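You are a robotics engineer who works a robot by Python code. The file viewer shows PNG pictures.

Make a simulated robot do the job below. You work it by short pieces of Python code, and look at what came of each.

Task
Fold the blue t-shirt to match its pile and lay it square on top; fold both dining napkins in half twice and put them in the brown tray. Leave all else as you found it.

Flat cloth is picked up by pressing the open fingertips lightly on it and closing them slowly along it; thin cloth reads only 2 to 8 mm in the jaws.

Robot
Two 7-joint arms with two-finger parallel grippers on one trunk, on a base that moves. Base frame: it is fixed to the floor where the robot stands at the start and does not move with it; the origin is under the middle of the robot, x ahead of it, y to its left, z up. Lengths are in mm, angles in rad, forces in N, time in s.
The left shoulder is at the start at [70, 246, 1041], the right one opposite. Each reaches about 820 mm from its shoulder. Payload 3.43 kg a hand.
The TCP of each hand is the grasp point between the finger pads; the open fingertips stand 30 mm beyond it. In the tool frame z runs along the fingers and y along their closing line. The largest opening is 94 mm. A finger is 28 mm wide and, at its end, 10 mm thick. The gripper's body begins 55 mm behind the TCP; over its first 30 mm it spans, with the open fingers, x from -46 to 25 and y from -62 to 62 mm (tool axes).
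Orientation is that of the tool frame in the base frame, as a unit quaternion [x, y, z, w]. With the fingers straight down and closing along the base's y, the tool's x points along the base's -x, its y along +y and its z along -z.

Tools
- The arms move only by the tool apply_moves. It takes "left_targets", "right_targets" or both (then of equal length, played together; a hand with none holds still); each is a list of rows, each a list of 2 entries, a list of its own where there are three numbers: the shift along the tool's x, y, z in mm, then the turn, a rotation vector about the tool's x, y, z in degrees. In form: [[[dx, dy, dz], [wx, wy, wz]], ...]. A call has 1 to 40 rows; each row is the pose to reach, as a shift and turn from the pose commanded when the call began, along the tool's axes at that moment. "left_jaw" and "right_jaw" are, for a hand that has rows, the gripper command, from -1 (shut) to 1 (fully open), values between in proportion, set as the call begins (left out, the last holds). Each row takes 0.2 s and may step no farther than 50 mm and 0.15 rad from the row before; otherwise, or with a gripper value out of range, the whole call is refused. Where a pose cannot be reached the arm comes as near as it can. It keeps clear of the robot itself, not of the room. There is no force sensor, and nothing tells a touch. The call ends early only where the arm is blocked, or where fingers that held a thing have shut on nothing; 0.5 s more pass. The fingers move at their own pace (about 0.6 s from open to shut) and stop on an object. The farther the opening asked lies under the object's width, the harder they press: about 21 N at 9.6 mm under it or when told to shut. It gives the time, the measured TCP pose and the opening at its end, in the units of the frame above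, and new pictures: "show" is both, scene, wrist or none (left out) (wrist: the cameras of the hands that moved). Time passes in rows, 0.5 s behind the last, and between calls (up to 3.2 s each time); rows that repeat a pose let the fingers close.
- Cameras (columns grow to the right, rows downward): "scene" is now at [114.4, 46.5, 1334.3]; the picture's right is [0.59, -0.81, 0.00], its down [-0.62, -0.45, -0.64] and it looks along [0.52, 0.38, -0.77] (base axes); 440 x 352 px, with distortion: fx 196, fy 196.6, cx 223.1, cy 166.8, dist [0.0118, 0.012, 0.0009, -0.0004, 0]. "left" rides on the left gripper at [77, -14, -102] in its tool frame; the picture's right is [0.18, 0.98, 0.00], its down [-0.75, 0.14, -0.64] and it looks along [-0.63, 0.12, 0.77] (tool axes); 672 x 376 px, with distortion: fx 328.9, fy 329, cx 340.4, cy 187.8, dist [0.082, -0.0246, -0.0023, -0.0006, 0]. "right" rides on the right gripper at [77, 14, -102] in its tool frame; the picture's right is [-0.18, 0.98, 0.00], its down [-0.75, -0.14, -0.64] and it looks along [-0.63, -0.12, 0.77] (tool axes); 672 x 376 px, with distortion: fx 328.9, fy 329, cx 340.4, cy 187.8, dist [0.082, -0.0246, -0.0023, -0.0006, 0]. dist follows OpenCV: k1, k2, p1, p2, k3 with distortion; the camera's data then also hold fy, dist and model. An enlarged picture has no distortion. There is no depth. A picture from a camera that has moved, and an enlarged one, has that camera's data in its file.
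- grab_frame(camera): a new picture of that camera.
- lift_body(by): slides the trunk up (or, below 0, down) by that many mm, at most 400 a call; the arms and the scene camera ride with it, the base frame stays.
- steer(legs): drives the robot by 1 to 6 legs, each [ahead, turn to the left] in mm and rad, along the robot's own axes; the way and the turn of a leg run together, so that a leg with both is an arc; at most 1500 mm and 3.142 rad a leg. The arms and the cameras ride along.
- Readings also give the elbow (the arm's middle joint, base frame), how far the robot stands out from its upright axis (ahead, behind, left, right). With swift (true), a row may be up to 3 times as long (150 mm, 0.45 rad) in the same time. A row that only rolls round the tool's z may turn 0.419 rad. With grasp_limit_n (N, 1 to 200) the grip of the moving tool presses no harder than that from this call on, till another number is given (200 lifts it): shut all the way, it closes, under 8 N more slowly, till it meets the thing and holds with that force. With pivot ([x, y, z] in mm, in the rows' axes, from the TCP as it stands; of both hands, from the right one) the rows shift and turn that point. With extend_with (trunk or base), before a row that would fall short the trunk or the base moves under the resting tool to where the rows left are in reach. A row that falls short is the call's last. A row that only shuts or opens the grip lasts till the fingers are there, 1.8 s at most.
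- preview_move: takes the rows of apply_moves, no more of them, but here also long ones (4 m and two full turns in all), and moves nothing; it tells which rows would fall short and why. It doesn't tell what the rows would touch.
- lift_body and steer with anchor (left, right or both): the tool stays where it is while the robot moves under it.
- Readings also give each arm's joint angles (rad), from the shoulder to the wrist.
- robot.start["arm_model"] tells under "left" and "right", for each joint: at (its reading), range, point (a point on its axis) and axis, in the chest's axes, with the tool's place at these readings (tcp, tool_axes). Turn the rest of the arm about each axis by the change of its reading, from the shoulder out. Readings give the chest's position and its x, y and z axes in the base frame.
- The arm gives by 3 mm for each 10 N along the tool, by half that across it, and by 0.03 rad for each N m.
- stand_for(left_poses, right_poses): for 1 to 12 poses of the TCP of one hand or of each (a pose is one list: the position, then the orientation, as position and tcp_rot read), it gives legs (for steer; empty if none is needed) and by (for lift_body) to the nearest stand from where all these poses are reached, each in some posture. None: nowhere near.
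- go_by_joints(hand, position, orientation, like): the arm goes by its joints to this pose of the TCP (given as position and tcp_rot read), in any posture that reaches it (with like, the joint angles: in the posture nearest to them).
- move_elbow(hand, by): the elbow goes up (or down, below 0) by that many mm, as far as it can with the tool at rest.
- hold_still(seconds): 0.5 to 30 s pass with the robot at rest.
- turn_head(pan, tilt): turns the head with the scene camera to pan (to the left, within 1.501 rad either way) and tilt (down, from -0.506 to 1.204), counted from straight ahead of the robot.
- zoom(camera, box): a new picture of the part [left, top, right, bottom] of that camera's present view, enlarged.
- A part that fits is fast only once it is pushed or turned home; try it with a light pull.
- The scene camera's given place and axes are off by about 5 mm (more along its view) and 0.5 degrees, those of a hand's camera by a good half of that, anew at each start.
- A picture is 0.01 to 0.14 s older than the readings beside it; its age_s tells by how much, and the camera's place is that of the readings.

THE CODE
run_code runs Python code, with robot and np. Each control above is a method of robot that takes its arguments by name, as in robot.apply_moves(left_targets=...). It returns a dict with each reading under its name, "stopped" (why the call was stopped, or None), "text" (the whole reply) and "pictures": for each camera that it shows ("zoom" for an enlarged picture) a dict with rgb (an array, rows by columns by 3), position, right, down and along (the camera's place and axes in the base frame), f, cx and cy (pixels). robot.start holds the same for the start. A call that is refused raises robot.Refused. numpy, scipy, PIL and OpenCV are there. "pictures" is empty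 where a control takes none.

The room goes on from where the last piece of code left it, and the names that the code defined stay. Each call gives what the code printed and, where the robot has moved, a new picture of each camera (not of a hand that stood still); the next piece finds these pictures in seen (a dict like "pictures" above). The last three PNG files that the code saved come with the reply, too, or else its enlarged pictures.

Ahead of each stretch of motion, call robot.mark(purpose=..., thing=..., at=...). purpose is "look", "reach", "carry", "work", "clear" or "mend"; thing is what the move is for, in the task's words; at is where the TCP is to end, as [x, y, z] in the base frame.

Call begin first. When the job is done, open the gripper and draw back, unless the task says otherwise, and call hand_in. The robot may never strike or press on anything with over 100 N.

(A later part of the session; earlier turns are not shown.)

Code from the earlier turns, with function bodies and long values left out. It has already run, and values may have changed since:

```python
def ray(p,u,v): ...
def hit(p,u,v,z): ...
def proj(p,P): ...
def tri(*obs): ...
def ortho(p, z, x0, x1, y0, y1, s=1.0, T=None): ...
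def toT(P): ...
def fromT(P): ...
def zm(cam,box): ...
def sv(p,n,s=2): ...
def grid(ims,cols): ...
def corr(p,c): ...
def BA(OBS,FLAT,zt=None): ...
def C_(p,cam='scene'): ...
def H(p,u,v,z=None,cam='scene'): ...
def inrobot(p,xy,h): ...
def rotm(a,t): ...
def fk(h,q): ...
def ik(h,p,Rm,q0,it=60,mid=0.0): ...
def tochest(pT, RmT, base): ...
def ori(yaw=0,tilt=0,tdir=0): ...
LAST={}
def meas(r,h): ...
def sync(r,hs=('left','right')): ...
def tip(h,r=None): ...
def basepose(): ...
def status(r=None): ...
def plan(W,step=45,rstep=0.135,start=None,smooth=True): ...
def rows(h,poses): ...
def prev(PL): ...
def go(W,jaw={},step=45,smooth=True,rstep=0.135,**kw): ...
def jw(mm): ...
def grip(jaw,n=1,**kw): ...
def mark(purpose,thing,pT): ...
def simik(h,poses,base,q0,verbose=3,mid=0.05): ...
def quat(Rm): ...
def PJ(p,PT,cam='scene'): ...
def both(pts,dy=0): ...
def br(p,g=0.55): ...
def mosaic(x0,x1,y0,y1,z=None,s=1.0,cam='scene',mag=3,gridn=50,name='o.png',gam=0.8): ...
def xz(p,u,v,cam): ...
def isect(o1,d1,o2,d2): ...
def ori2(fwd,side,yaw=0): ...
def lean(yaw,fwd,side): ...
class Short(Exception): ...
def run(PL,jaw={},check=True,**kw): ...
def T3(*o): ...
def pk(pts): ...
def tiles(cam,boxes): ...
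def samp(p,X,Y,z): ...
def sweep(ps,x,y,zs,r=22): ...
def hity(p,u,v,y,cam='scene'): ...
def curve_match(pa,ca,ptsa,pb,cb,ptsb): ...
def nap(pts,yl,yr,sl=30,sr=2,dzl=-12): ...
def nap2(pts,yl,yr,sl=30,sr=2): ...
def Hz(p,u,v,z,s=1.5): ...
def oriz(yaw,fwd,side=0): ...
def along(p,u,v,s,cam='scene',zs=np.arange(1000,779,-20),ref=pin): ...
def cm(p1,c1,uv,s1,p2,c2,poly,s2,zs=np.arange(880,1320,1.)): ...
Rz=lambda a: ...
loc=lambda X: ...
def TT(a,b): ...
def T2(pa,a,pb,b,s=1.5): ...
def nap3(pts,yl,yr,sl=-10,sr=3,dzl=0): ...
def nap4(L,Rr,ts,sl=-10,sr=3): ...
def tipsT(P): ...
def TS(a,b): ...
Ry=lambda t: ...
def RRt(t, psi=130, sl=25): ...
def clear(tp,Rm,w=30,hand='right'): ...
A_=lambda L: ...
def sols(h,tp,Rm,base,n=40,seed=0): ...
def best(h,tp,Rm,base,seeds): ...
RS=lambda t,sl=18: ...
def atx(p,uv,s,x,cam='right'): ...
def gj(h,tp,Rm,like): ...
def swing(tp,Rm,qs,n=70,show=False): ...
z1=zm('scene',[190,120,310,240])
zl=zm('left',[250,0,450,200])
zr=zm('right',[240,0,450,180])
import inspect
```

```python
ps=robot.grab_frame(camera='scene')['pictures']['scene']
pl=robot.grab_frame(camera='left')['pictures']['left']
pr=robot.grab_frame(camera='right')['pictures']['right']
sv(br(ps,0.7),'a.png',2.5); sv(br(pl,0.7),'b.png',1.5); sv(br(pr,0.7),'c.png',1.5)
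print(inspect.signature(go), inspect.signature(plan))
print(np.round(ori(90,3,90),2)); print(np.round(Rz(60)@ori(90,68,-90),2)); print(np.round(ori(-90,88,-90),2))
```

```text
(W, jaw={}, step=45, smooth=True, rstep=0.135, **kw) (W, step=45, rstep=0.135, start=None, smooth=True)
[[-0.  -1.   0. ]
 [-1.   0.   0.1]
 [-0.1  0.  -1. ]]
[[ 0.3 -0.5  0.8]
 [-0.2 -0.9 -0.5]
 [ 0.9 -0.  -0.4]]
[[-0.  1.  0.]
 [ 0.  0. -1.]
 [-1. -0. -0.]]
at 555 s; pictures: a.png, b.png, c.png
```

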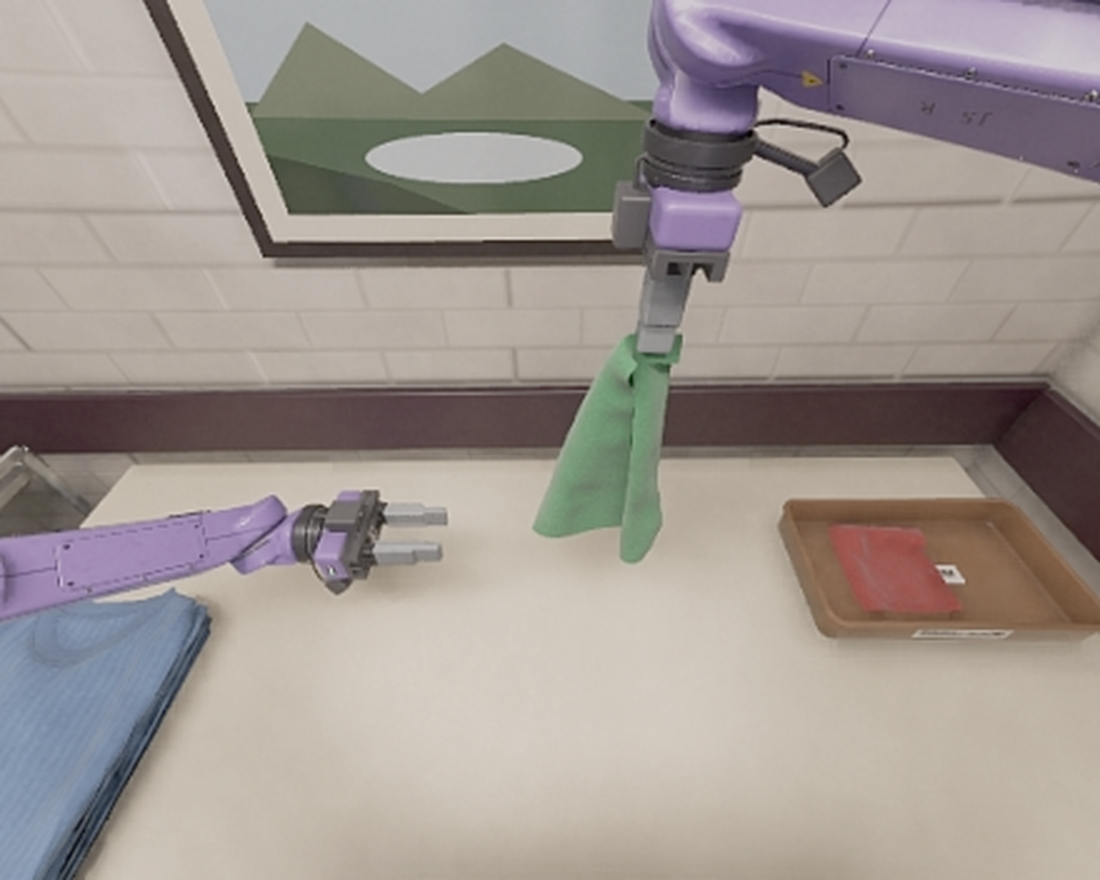

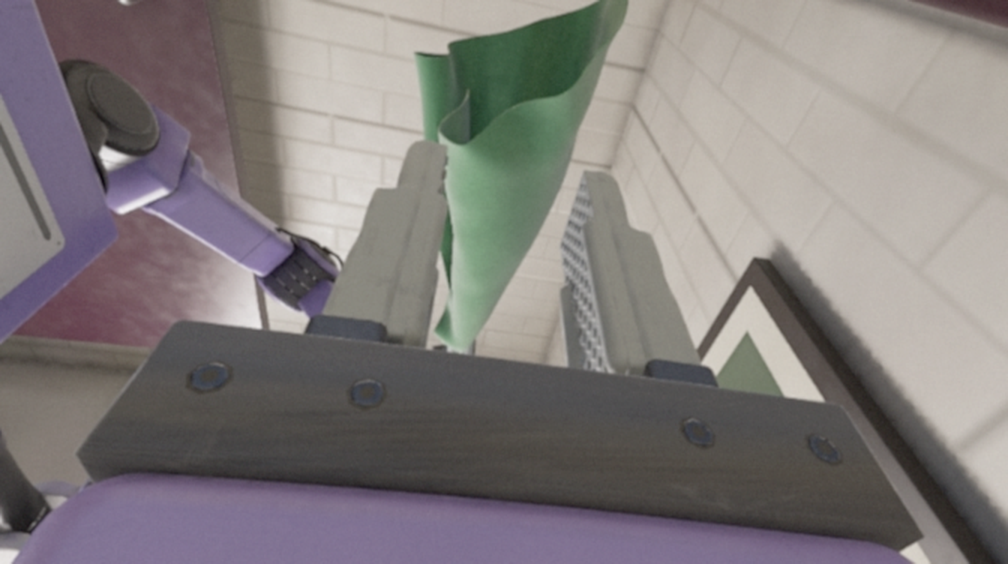

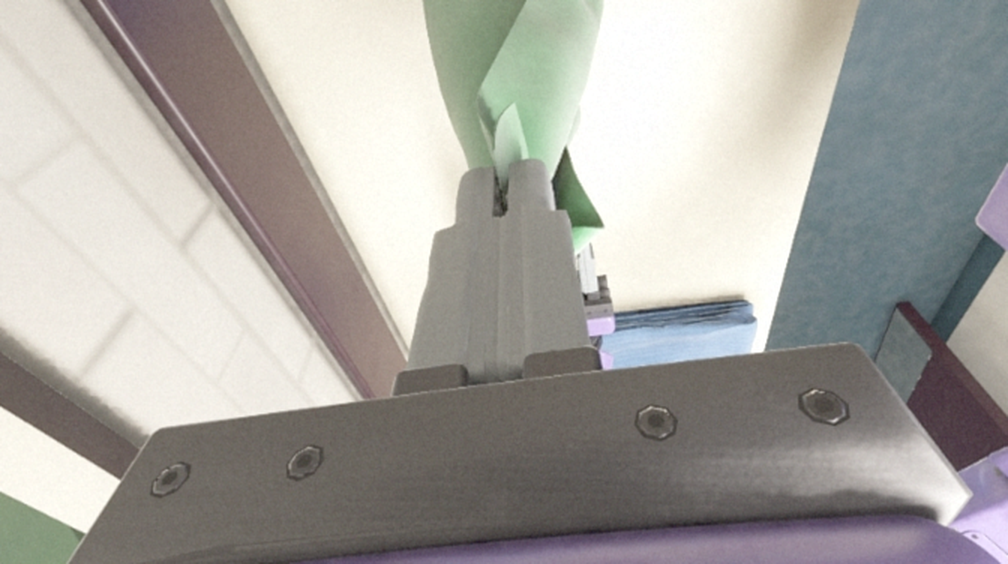

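```python
mark('work','green napkin',(880,-280,1290))
Rm=Rz(60)@ori(90,68,-90)
r=go({'right':[((880,-280,1290),Rm)]})
robot.hold_still(seconds=2.0)
status()
ps=robot.grab_frame(camera='scene')['pictures']['scene']
pl=robot.grab_frame(camera='left')['pictures']['left']
zs=zm('scene',[190,110,340,260])
sv(br(zs,0.7),'a.png',1.5); sv(br(pl,0.7),'b.png',1.5)
print(zs['rgb'].shape)
```

```text
t 558.2 stopped None base [ 348.7 -186.7   -0.8 1230.8]
  left tip [ 819.7  -50.  1022.8] cmd [ 820.  -50. 1023.] w 38.1 q [1.8, 1.02, 0.68, 1.69, 0.81, -1.29, -2.0] elb [ 593.  293. 1246.]
  right tip [ 880.  -278.8 1289.9] cmd [ 880. -280. 1290.] w 2.2 q [2.54, 0.24, 1.12, 1.91, -1.16, -2.01, -0.52] elb [ 588. -480. 1460.]
(351, 440, 3)
at 560 s; pictures: scene, right, a.png, b.png
```

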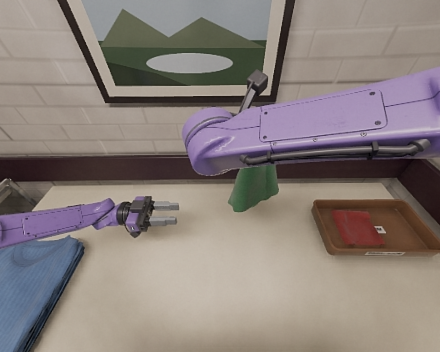

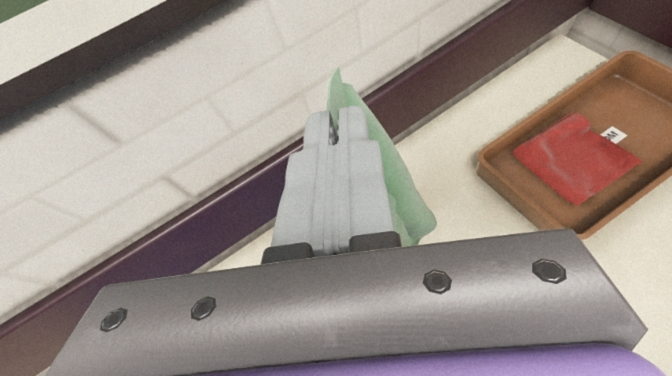

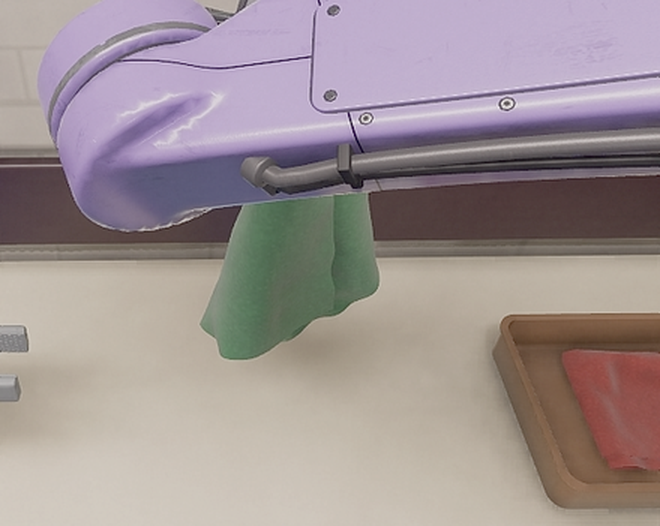

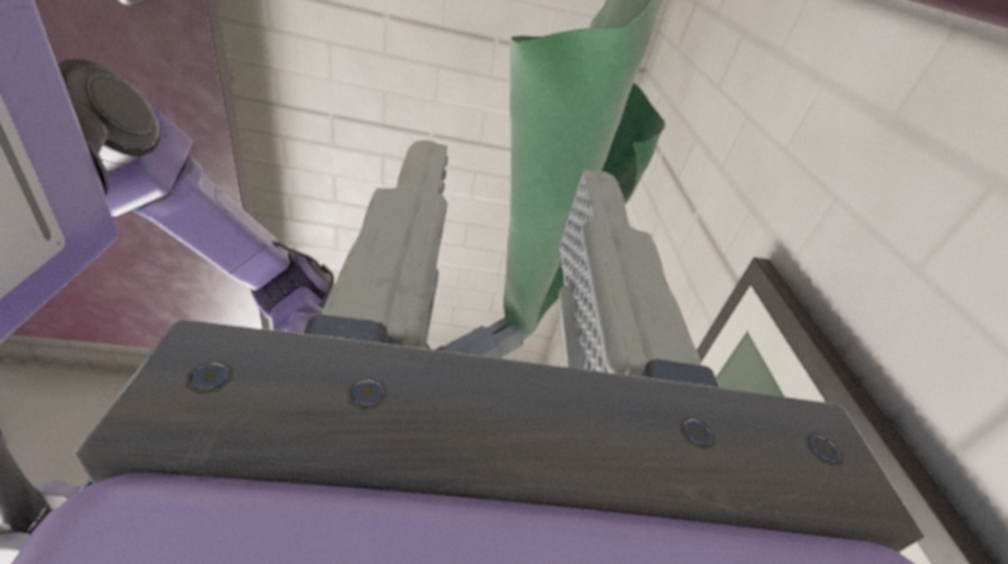

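```python
zl=zm('left',[290,0,470,240]); zs=zm('scene',[215,155,295,225])
a=np.rot90(br(zl,0.6),2).copy(); sv(a,'a.png',2.4); sv(br(zs,0.6),'b.png',2.4)
zl2=zm('left',[320,0,460,110]); a=np.rot90(br(zl2,0.5),2).copy(); sv(a,'c.png',1.6)
print(zl['rgb'].shape, zl2['rgb'].shape)
```

```text
(378, 672, 3) (378, 672, 3)
at 562 s; pictures: a.png, b.png, c.png
```

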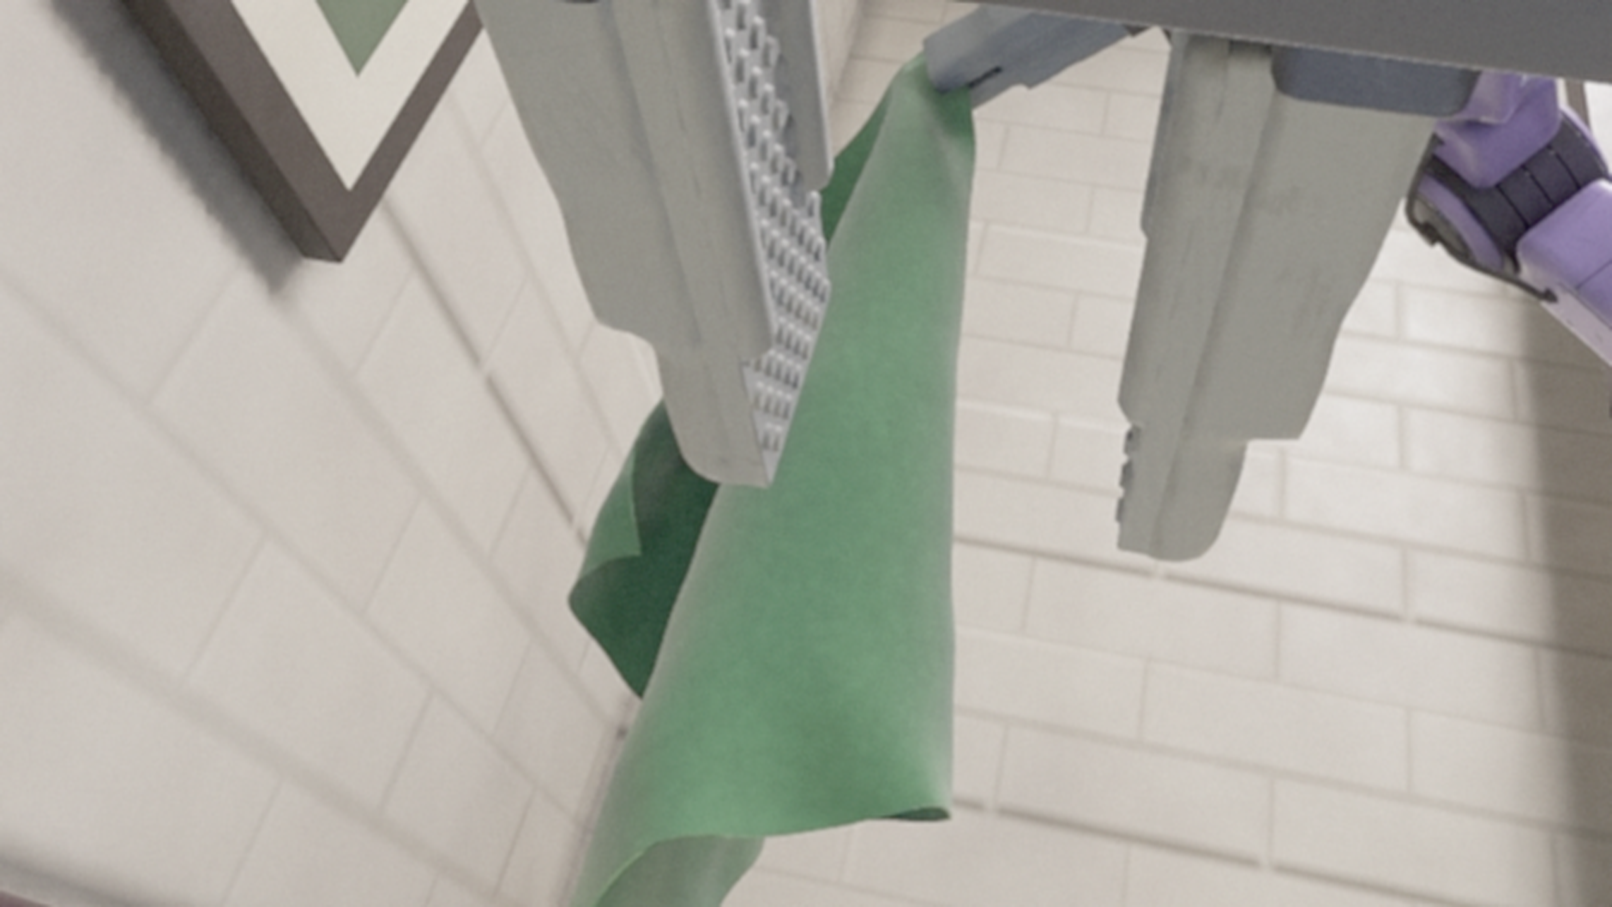

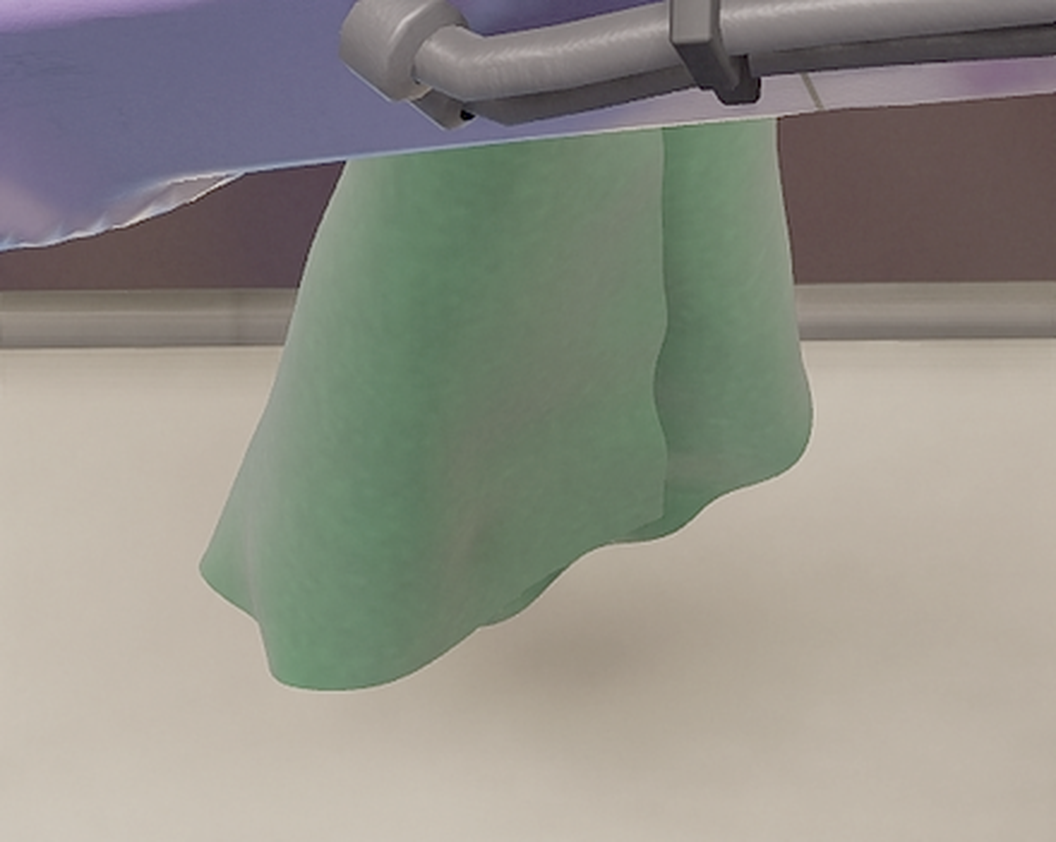

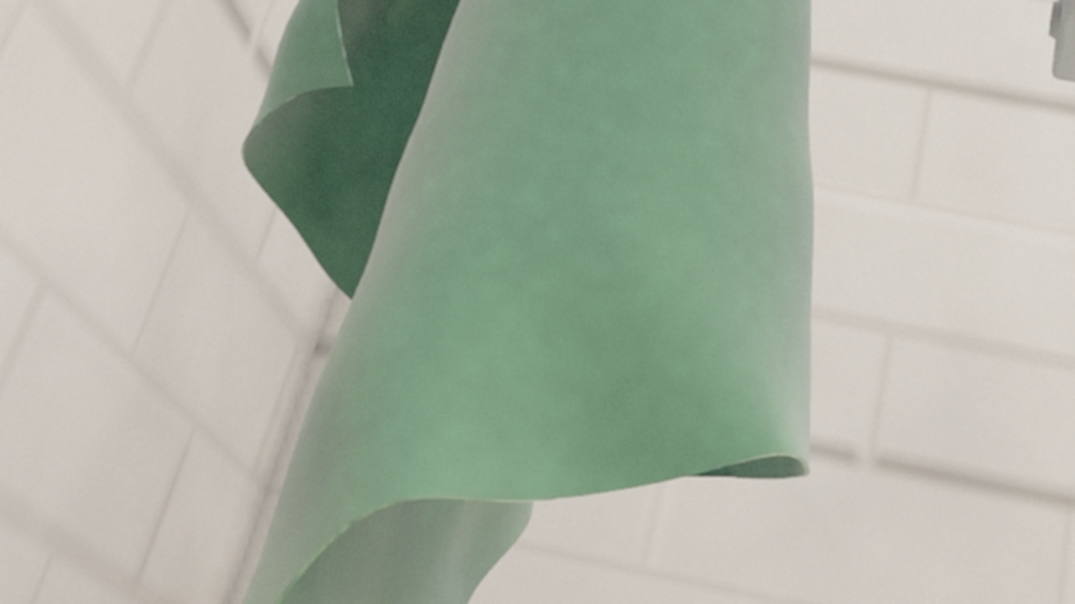

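```python
G=tip('right') if callable(tip) else None
print(G)
G=np.array([880,-279,1290.])
def ray_list(p,u,v,cam,zs_):
    for z in zs_:
        X=H(p,u,v,z,cam); print('   z',z,np.round(X),'d',round(np.linalg.norm(X-G)))
# scene zoom b scale 2.4
print('eA corner'); ray_list(zs,662/2.4,518/2.4,'zoom' if False else 'scene',[1000,1010,1020,1030,1040])
def unrot(u,v,s,p): 
    h,w=p['rgb'].shape[:2]; return (w-1-u/s,h-1-v/s)
print({k:(v if k!='rgb' else v.shape) for k,v in zl2.items()})
```

```text
[ 880.  -278.8 1289.9]
eA corner
   z 1000 [ 888. -334. 1000.] d 295
   z 1010 [ 880. -331. 1010.] d 285
   z 1020 [ 872. -328. 1020.] d 275
   z 1030 [ 865. -326. 1030.] d 265
   z 1040 [ 857. -323. 1040.] d 255
(p, cam='scene')
{'position': array([483.2, 650.1, 950.4]), 'right': array([ 0.7,  0.7, -0.2]), 'down': array([-0.4,  0.5,  0.8]), 'along': array([ 0.7, -0.4,  0.6]), 'f': 1168.9, 'cx': 162.5, 'cy': 649.3, 'age_s': 0.065, 'rgb': (378, 672, 3)}
at 562 s; pictures: none, as the robot has not moved
```

```python
def un(pts,s,p): return [unrot(u,v,s,p) for u,v in pts]
print('eB corner'); u,v=unrot(352,85,1.6,zl2); ray_list(zl2,u,v,'left',[1040,1050,1060,1070,1080,1090])
hem=un([(700,475),(760,477),(805,472),(800,458),(770,455),(700,475),(600,493),(500,500),(410,500),(355,520),(285,595)],1.6,zl2)
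for uv in [(203,570),(255,615),(275,678),(330,690),(400,675),(480,627),(560,568),(620,542)]:
    print(uv,cm(zs,'scene',uv,2.4,zl2,'left',hem,1.0,zs=np.arange(880,1100,1.)))
hemB=un([(352,85),(300,92),(260,120),(243,150),(290,210),(350,297)],1.6,zl2)
for uv in [(812,420),(800,465),(740,488),(680,528),(640,541)]:
    print(uv,cm(zs,'scene',uv,2.4,zl2,'left',hemB,1.0,zs=np.arange(880,1150,1.)))
```

```text
eB corner
   z 1040 [ 888. -161. 1040.] d 277
   z 1050 [ 897. -188. 1050.] d 257
   z 1060 [ 907. -216. 1060.] d 240
   z 1070 [ 916. -244. 1070.] d 226
   z 1080 [ 926. -272. 1080.] d 215
   z 1090 [ 935. -299. 1090.] d 208
(203, 570) (np.float64(1.690119198327363), array([ 873., -205.,  999.]), array([409.,  64.]))
(255, 615) (np.float64(0.6977284987687516), array([ 852., -218., 1007.]), array([305.,  68.]))
(275, 678) (np.float64(0.5067618108198678), array([ 825., -221., 1018.]), array([183.,  92.]))
(330, 690) (np.float64(4.976584626318673), array([ 820., -235., 1019.]), array([168.,  82.]))
(400, 675) (np.float64(2.195038965789206), array([ 822., -253., 1023.]), array([168.,  82.]))
(480, 627) (np.float64(0.2957606592042084), array([ 835., -274., 1025.]), array([209.,  79.]))
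(560, 568) (np.float64(1.4488993282469058), array([ 853., -297., 1025.]), array([266.,  74.]))
(620, 542) (np.float64(1.1020611458898195), array([ 859., -314., 1027.]), array([279.,  72.]))
(812, 420) (np.float64(149.97092241236805), array([ 892., -370., 1036.]), array([452., 191.]))
(800, 465) (np.float64(180.99628549062916), array([ 881., -366., 1031.]), array([452., 191.]))
(740, 488) (np.float64(186.82192088818542), array([ 877., -349., 1027.]), array([452., 191.]))
(680, 528) (np.float64(206.98732084706546), array([ 867., -332., 1022.]), array([452., 191.]))
(640, 541) (np.float64(209.90267641217926), array([ 865., -321., 1020.]), array([452., 191.]))
at 562 s; pictures: none, as the robot has not moved
```

```python
for (u,v) in hemB:
    print((round(u),round(v)))
    a=H(zl2,u,v,1000,'left'); b=H(zl2,u,v,1100,'left')
    for y in [-200,-250,-300,-350,-400]:
        X=a+(b-a)*(y-a[1])/(b[1]-a[1]); print('    ',np.round(X),round(np.linalg.norm(X-G)))
zr=zm('right',[280,50,460,260]); sv(br(zr,1.2),'a.png',2)
zl3=zm('left',[320,130,420,235]); sv(np.rot90(br(zl3,0.6),2).copy(),'b.png',2)
```

```text
(451, 324)
     [ 901. -200. 1054.] 250
     [ 918. -250. 1072.] 223
     [ 935. -300. 1090.] 208
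     [ 952. -350. 1108.] 208
     [ 969. -400. 1126.] 222
(484, 320)
     [ 909. -200. 1052.] 253
     [ 927. -250. 1069.] 228
     [ 946. -300. 1087.] 215
     [ 964. -350. 1104.] 216
     [ 982. -400. 1122.] 231
(508, 302)
     [ 914. -200. 1046.] 259
     [ 933. -250. 1063.] 235
     [ 952. -300. 1079.] 224
     [ 971. -350. 1096.] 226
     [ 990. -400. 1112.] 241
(519, 283)
     [ 914. -200. 1041.] 264
     [ 934. -250. 1057.] 241
     [ 953. -300. 1072.] 230
     [ 972. -350. 1088.] 233
     [ 991. -400. 1104.] 248
(490, 246)
     [ 904. -200. 1033.] 269
     [ 921. -250. 1048.] 247
     [ 939. -300. 1062.] 236
     [ 956. -350. 1077.] 237
     [ 973. -400. 1091.] 251
(452, 191)
     [ 890. -200. 1023.] 279
     [ 905. -250. 1035.] 258
     [ 920. -300. 1048.] 246
     [ 935. -350. 1060.] 247
     [ 950. -400. 1073.] 258
at 562 s; pictures: a.png, b.png
```

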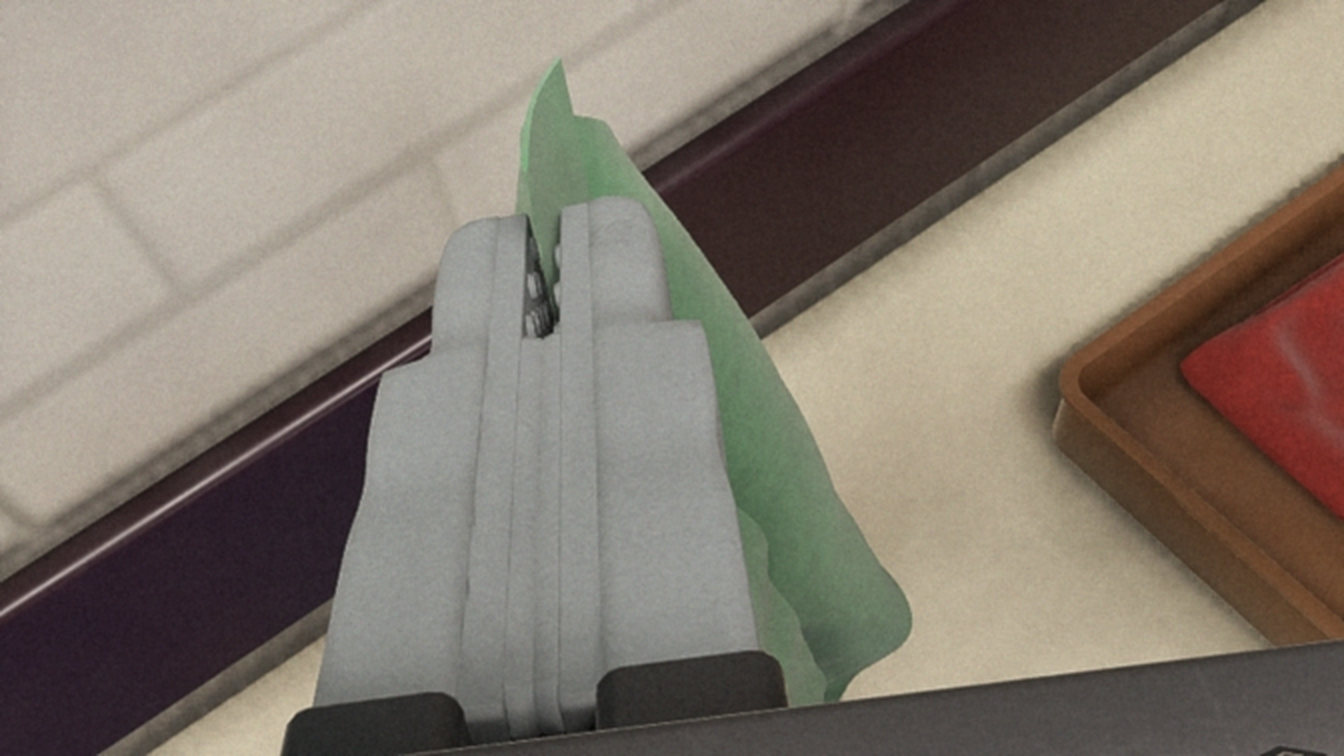

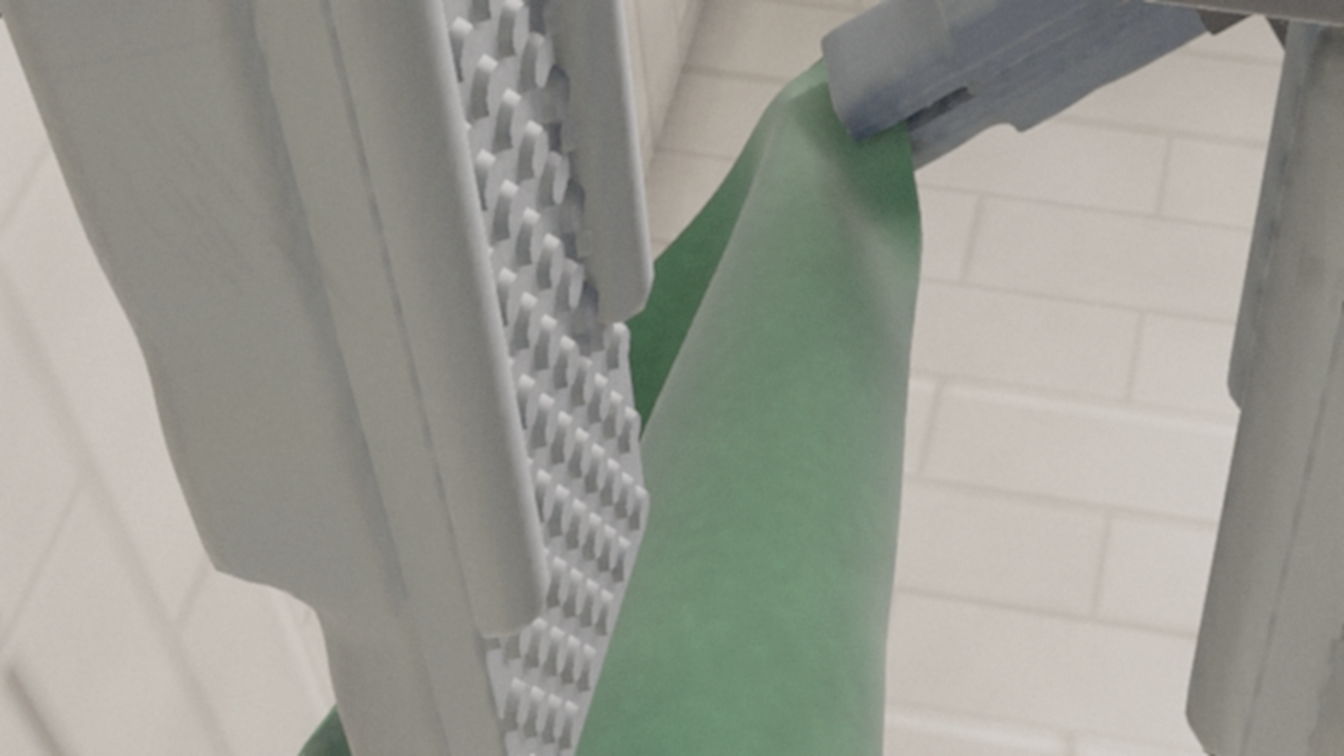

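```python
RL=ori(-90,88,-90)
W={'left':[((930,-175,1082),RL)]}
print(prev(plan(W)))
mark('reach','green napkin',(930,-175,1082))
pl_old,zl2_old=pl,zl2
r=go(W,jaw={'left':jw(44)})
status()
pl=robot.grab_frame(camera='left')['pictures']['left']
sv(np.rot90(br(pl,0.6),2).copy(),'a.png',2)
```

```text
4 rows: every row is in reach
{'stopped': None, 'text': 'every row is in reach', 'every row is in reach': '', 'pictures': {}}
t 563.5 stopped None base [ 348.1 -185.8   -0.8 1230.9]
  left tip [ 929.2 -174.1 1082.5] cmd [ 930. -175. 1082.] w 44.3 q [1.72, 0.59, 0.9, 1.34, 0.94, -1.19, -1.85] elb [ 678.  197. 1251.]
  right tip [ 878.9 -278.1 1289.6] cmd [ 880. -280. 1290.] w 2.2 q [2.54, 0.24, 1.12, 1.91, -1.16, -2.01, -0.52] elb [ 588. -480. 1461.]
at 564 s; pictures: scene, left, a.png
```

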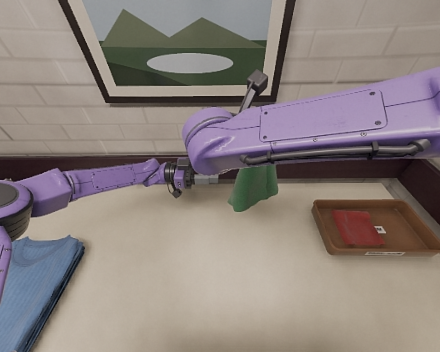

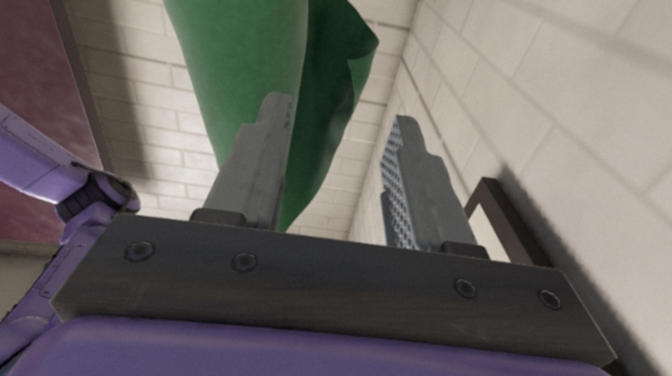

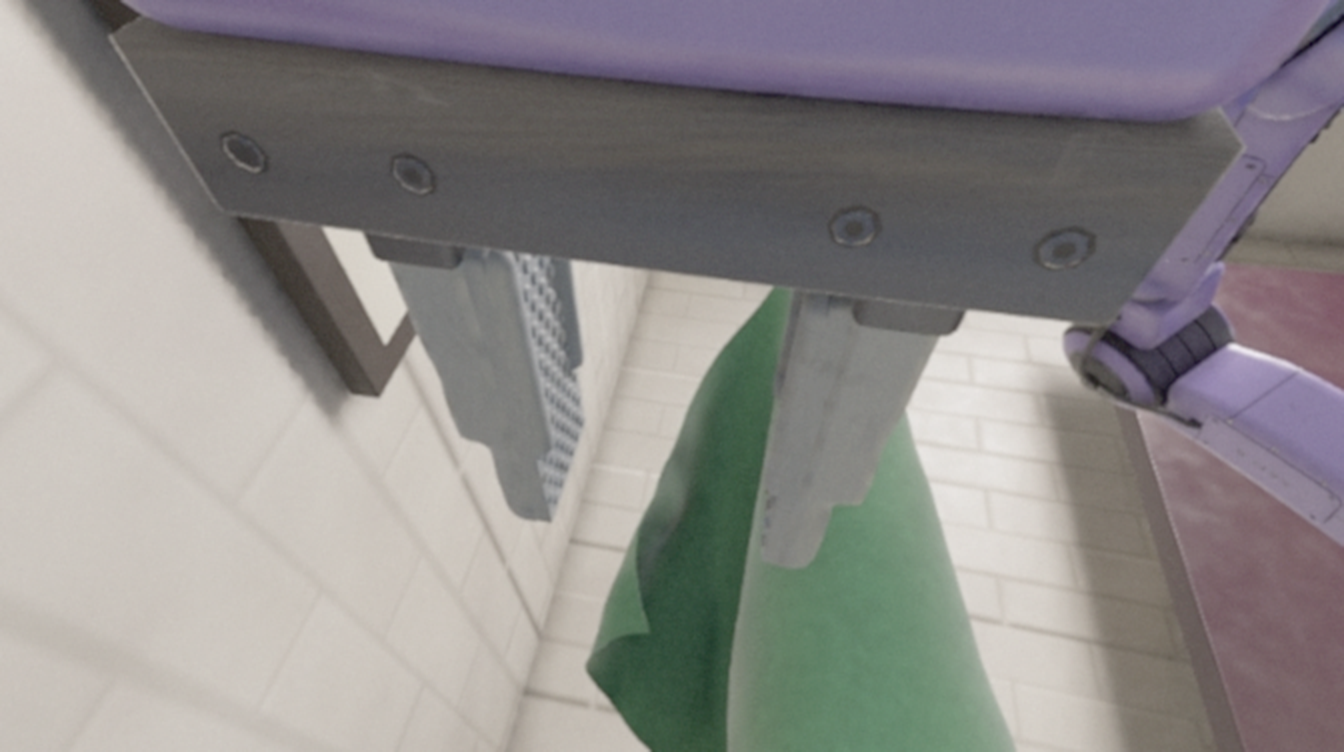

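```python
zl4=zm('left',[290,0,420,130]); sv(np.rot90(br(zl4,0.5),2).copy(),'a.png',2)
sv(np.rot90(br(zl2_old,0.5),2).copy(),'b.png',2)
```

```text
at 565 s; pictures: a.png, b.png
```

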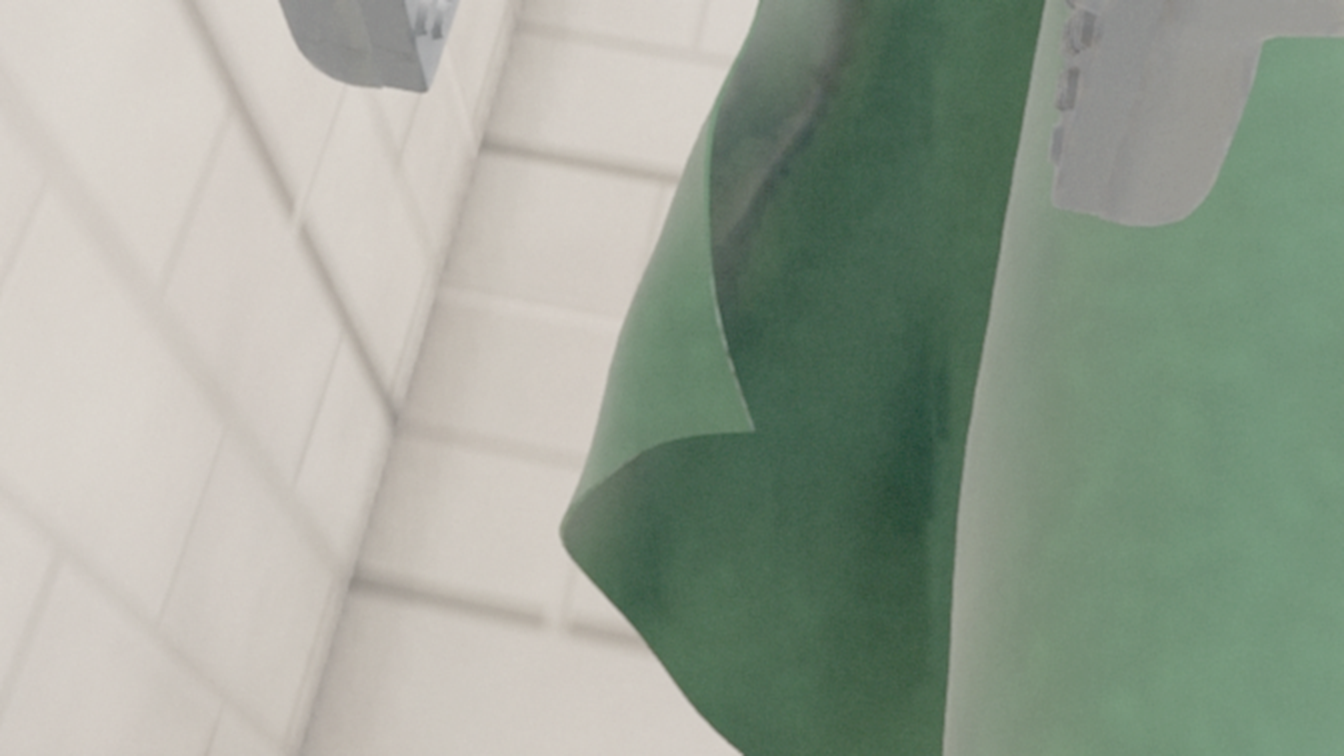

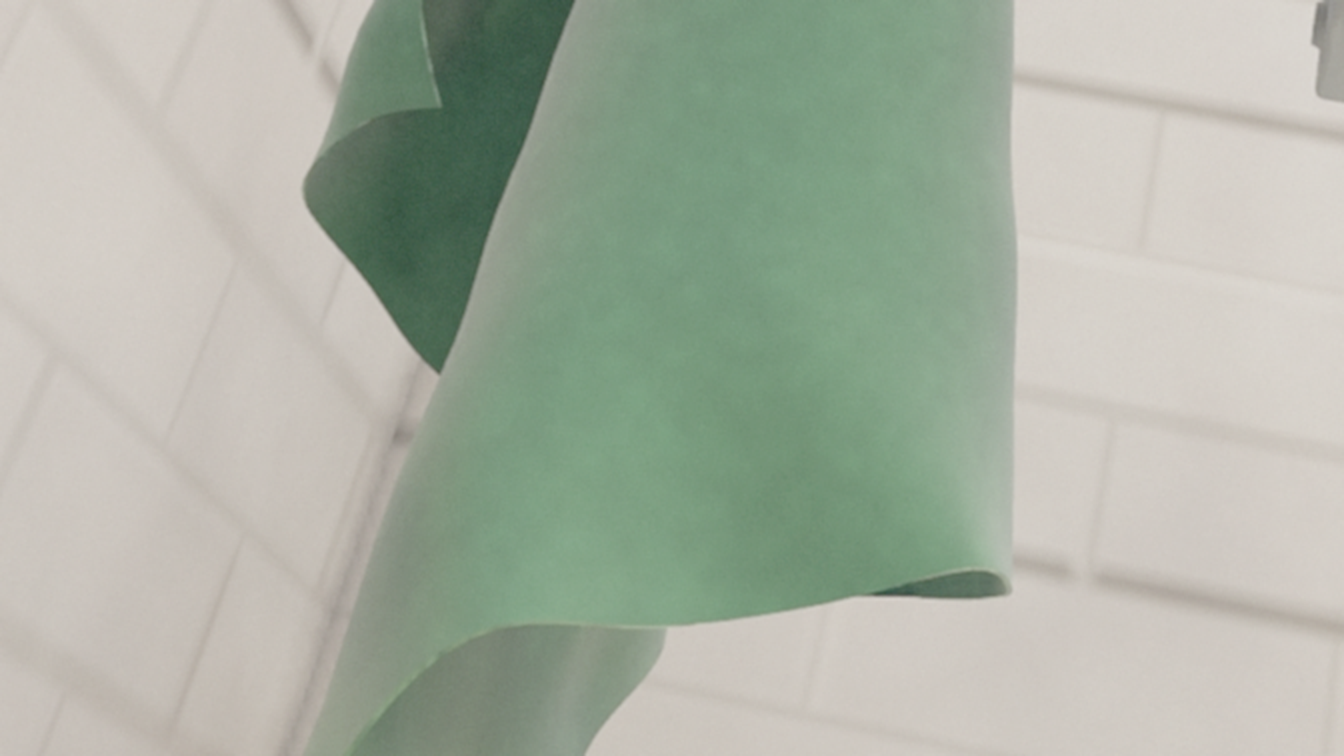

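```python
A=unrot(754,430,2,zl4); B=unrot(441,106,2,zl2_old)
print('corner',T3((zl4,'left',*A),(zl2_old,'left',*B)))
hem_old=un([(441,106),(400,109),(370,118),(335,143),(312,167),(304,188),(310,210),(360,272),(440,373)],2,zl2_old)
for uv in [(754,430),(690,436),(640,455),(600,483),(570,510),(560,532),(580,568),(640,638),(700,715),(740,752)]:
    print('hem',uv,cm(zl4,'left',unrot(*uv,2,zl4),1,zl2_old,'left',hem_old,1,zs=np.arange(1010,1150,.5)))
edge_old=un([(441,106),(432,70),(424,30),(421,0)],2,zl2_old)
for uv in [(740,390),(722,320),(712,250),(710,170)]:
    print('edge',uv,cm(zl4,'left',unrot(*uv,2,zl4),1,zl2_old,'left',edge_old,1,zs=np.arange(1010,1200,.5)))
```

```text
corner (array([ 931. , -287.9, 1085. ]), [0.9, 0.9])
hem (754, 430) (np.float64(0.4203572262197497), array([ 930., -276., 1080.]), array([463., 323.]))
hem (690, 436) (np.float64(0.39363318452895774), array([ 938., -281., 1080.]), array([482., 319.]))
hem (640, 455) (np.float64(0.39732091563179167), array([ 944., -288., 1078.]), array([496., 311.]))
hem (600, 483) (np.float64(0.3584883152566856), array([ 949., -292., 1076.]), array([509., 299.]))
hem (570, 510) (np.float64(0.5273225383870318), array([ 952., -299., 1074.]), array([517., 288.]))
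hem (560, 532) (np.float64(0.48073198899043623), array([ 954., -308., 1073.]), array([517., 277.]))
hem (580, 568) (np.float64(0.17723234128954046), array([ 951., -312., 1070.]), array([509., 263.]))
hem (640, 638) (np.float64(0.402409768894763), array([ 942., -312., 1064.]), array([490., 239.]))
hem (700, 715) (np.float64(0.3656647639979941), array([ 933., -321., 1058.]), array([466., 210.]))
hem (740, 752) (np.float64(0.2599249445776078), array([ 927., -309., 1053.]), array([461., 203.]))
edge (740, 390) (np.float64(0.5461773488051974), array([ 934., -293., 1090.]), array([452., 331.]))
edge (722, 320) (np.float64(0.21567676870409144), array([ 938., -289., 1097.]), array([458., 356.]))
edge (712, 250) (np.float64(4.8634882980056595), array([ 941., -288., 1105.]), array([460., 377.]))
edge (710, 170) (np.float64(33.69221034739303), array([ 944., -292., 1118.]), array([460., 377.]))
at 565 s; pictures: none, as the robot has not moved
```

```python
RL=Rz(6)@ori(-90,70,-90); print(np.round(RL,2))
tg=np.array([943,-307,1087.])
W={'left':[(tg-55*RL[:,2],RL),(tg,RL)]}
print(prev(plan(W,step=30))['text'])
mark('reach','green napkin',tg)
r=go(W,step=30)
status()
pl=robot.grab_frame(camera='left')['pictures']['left']
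zl5=zm('left',[240,40,440,220]); sv(np.rot90(br(zl5,0.5),2).copy(),'a.png',2)
```

```text
[[-0.   1.   0.1]
 [ 0.3  0.1 -0.9]
 [-0.9 -0.  -0.3]]
5 rows: every row is in reach
every row is in reach
t 566.3 stopped None base [ 348.2 -186.4   -0.8 1231.5]
  left tip [ 942.5 -306.9 1087.3] cmd [ 943. -307. 1087.] w 44.3 q [1.92, 0.24, 0.82, 1.33, 0.86, -0.7, -1.78] elb [ 699.  101. 1311.]
  right tip [ 878.9 -278.7 1289.5] cmd [ 880. -280. 1290.] w 2.2 q [2.54, 0.24, 1.12, 1.91, -1.16, -2.01, -0.52] elb [ 588. -480. 1461.]
at 567 s; pictures: scene, left, a.png
```

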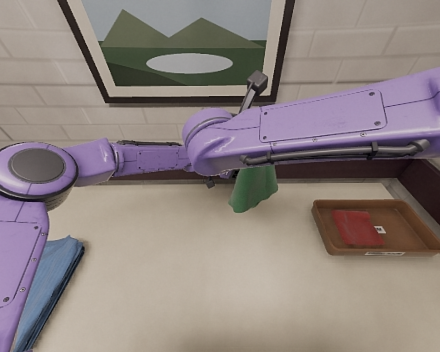

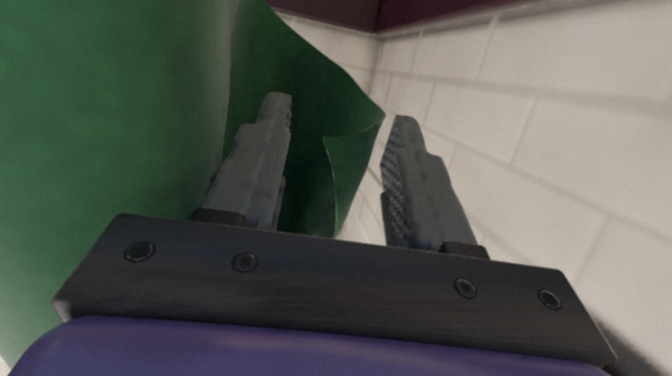

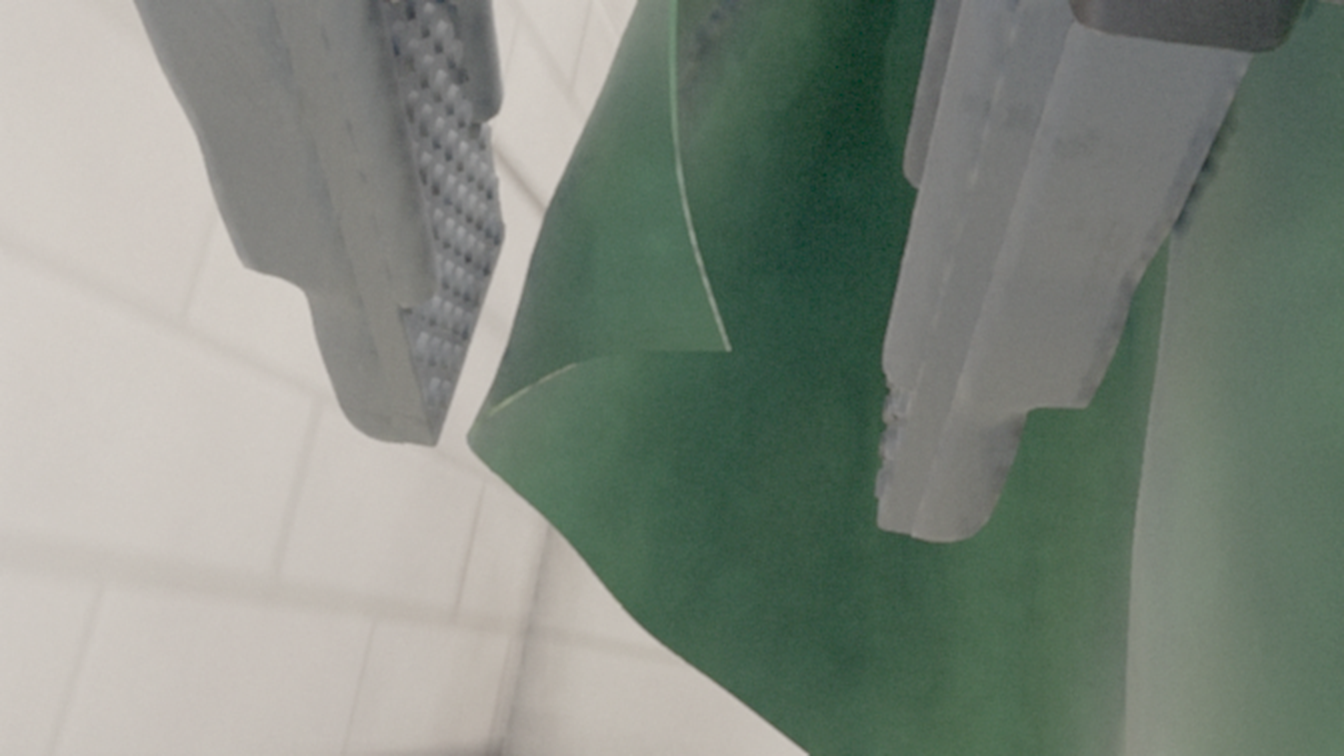

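```python
C5=unrot(730,350,2,zl5)
X,e=T3((zl5,'left',*C5),(zl4,'left',*A)); print(X,e)
X2,e=T3((zl5,'left',*C5),(zl4,'left',*A),(zl2_old,'left',*B)); print(X2,e)
tl=tip('left'); print('tool',np.round(RL.T@(X-tl),1),np.round(RL.T@(X2-tl),1))
F,e=T3((zl5,'left',*unrot(468,437,2,zl5)),(zl4,'left',*unrot(560,532,2,zl4))); print(F,e,np.round(RL.T@(F-tl),1))
edge4=un([(754,430),(740,390),(722,320),(712,250),(710,170),(715,110)],2,zl4)
for uv in [(700,260),(678,170),(672,80),(675,5)]:
    b=cm(zl5,'left',unrot(*uv,2,zl5),1,zl4,'left',edge4,1,zs=np.arange(1050,1200,.5)); print(b,np.round(RL.T@(b[1]-tl)))
```

```text
[ 932.3 -285.9 1084.9] [1.9, 1.9]
[ 932.7 -291.9 1086.7] [2.0, 1.9, 0.8]
tool [  9.7  -7.9 -19.8] [  5.9  -8.1 -14.7]
[ 952.9 -282.8 1070.8] [4.2, 4.2] [ 23.3  12.9 -15.9]
(np.float64(0.2832033011346441), array([ 936., -279., 1092.]), array([309., 213.])) [  5.  -4. -28.]
(np.float64(0.46193773792197496), array([ 939., -275., 1100.]), array([314., 248.])) [ -1.  -0. -34.]
(np.float64(0.625095980268309), array([ 941., -275., 1108.]), array([316., 284.])) [ -9.   2. -37.]
(np.float64(0.24326996796095715), array([ 942., -275., 1116.]), array([314., 312.])) [-16.   3. -40.]
at 567 s; pictures: none, as the robot has not moved
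```

```python
mark('reach','green napkin',tg)
r=grip({'left':-1})
status()
zl6=zm('left',[240,20,440,220]); sv(np.rot90(br(zl6,0.5),2).copy(),'a.png',2)
```

```text
t 567.4 stopped None base [ 348.6 -186.7   -0.8 1231.5]
  left tip [ 943.1 -306.7 1087.1] cmd [ 943. -307. 1087.] w 5.3 q [1.92, 0.24, 0.82, 1.33, 0.86, -0.7, -1.78] elb [ 699.  102. 1311.]
  right tip [ 879.4 -279.2 1289.3] cmd [ 880. -280. 1290.] w 2.2 q [2.54, 0.24, 1.12, 1.91, -1.16, -2.01, -0.52] elb [ 588. -480. 1461.]
at 568 s; pictures: scene, left, a.png
```

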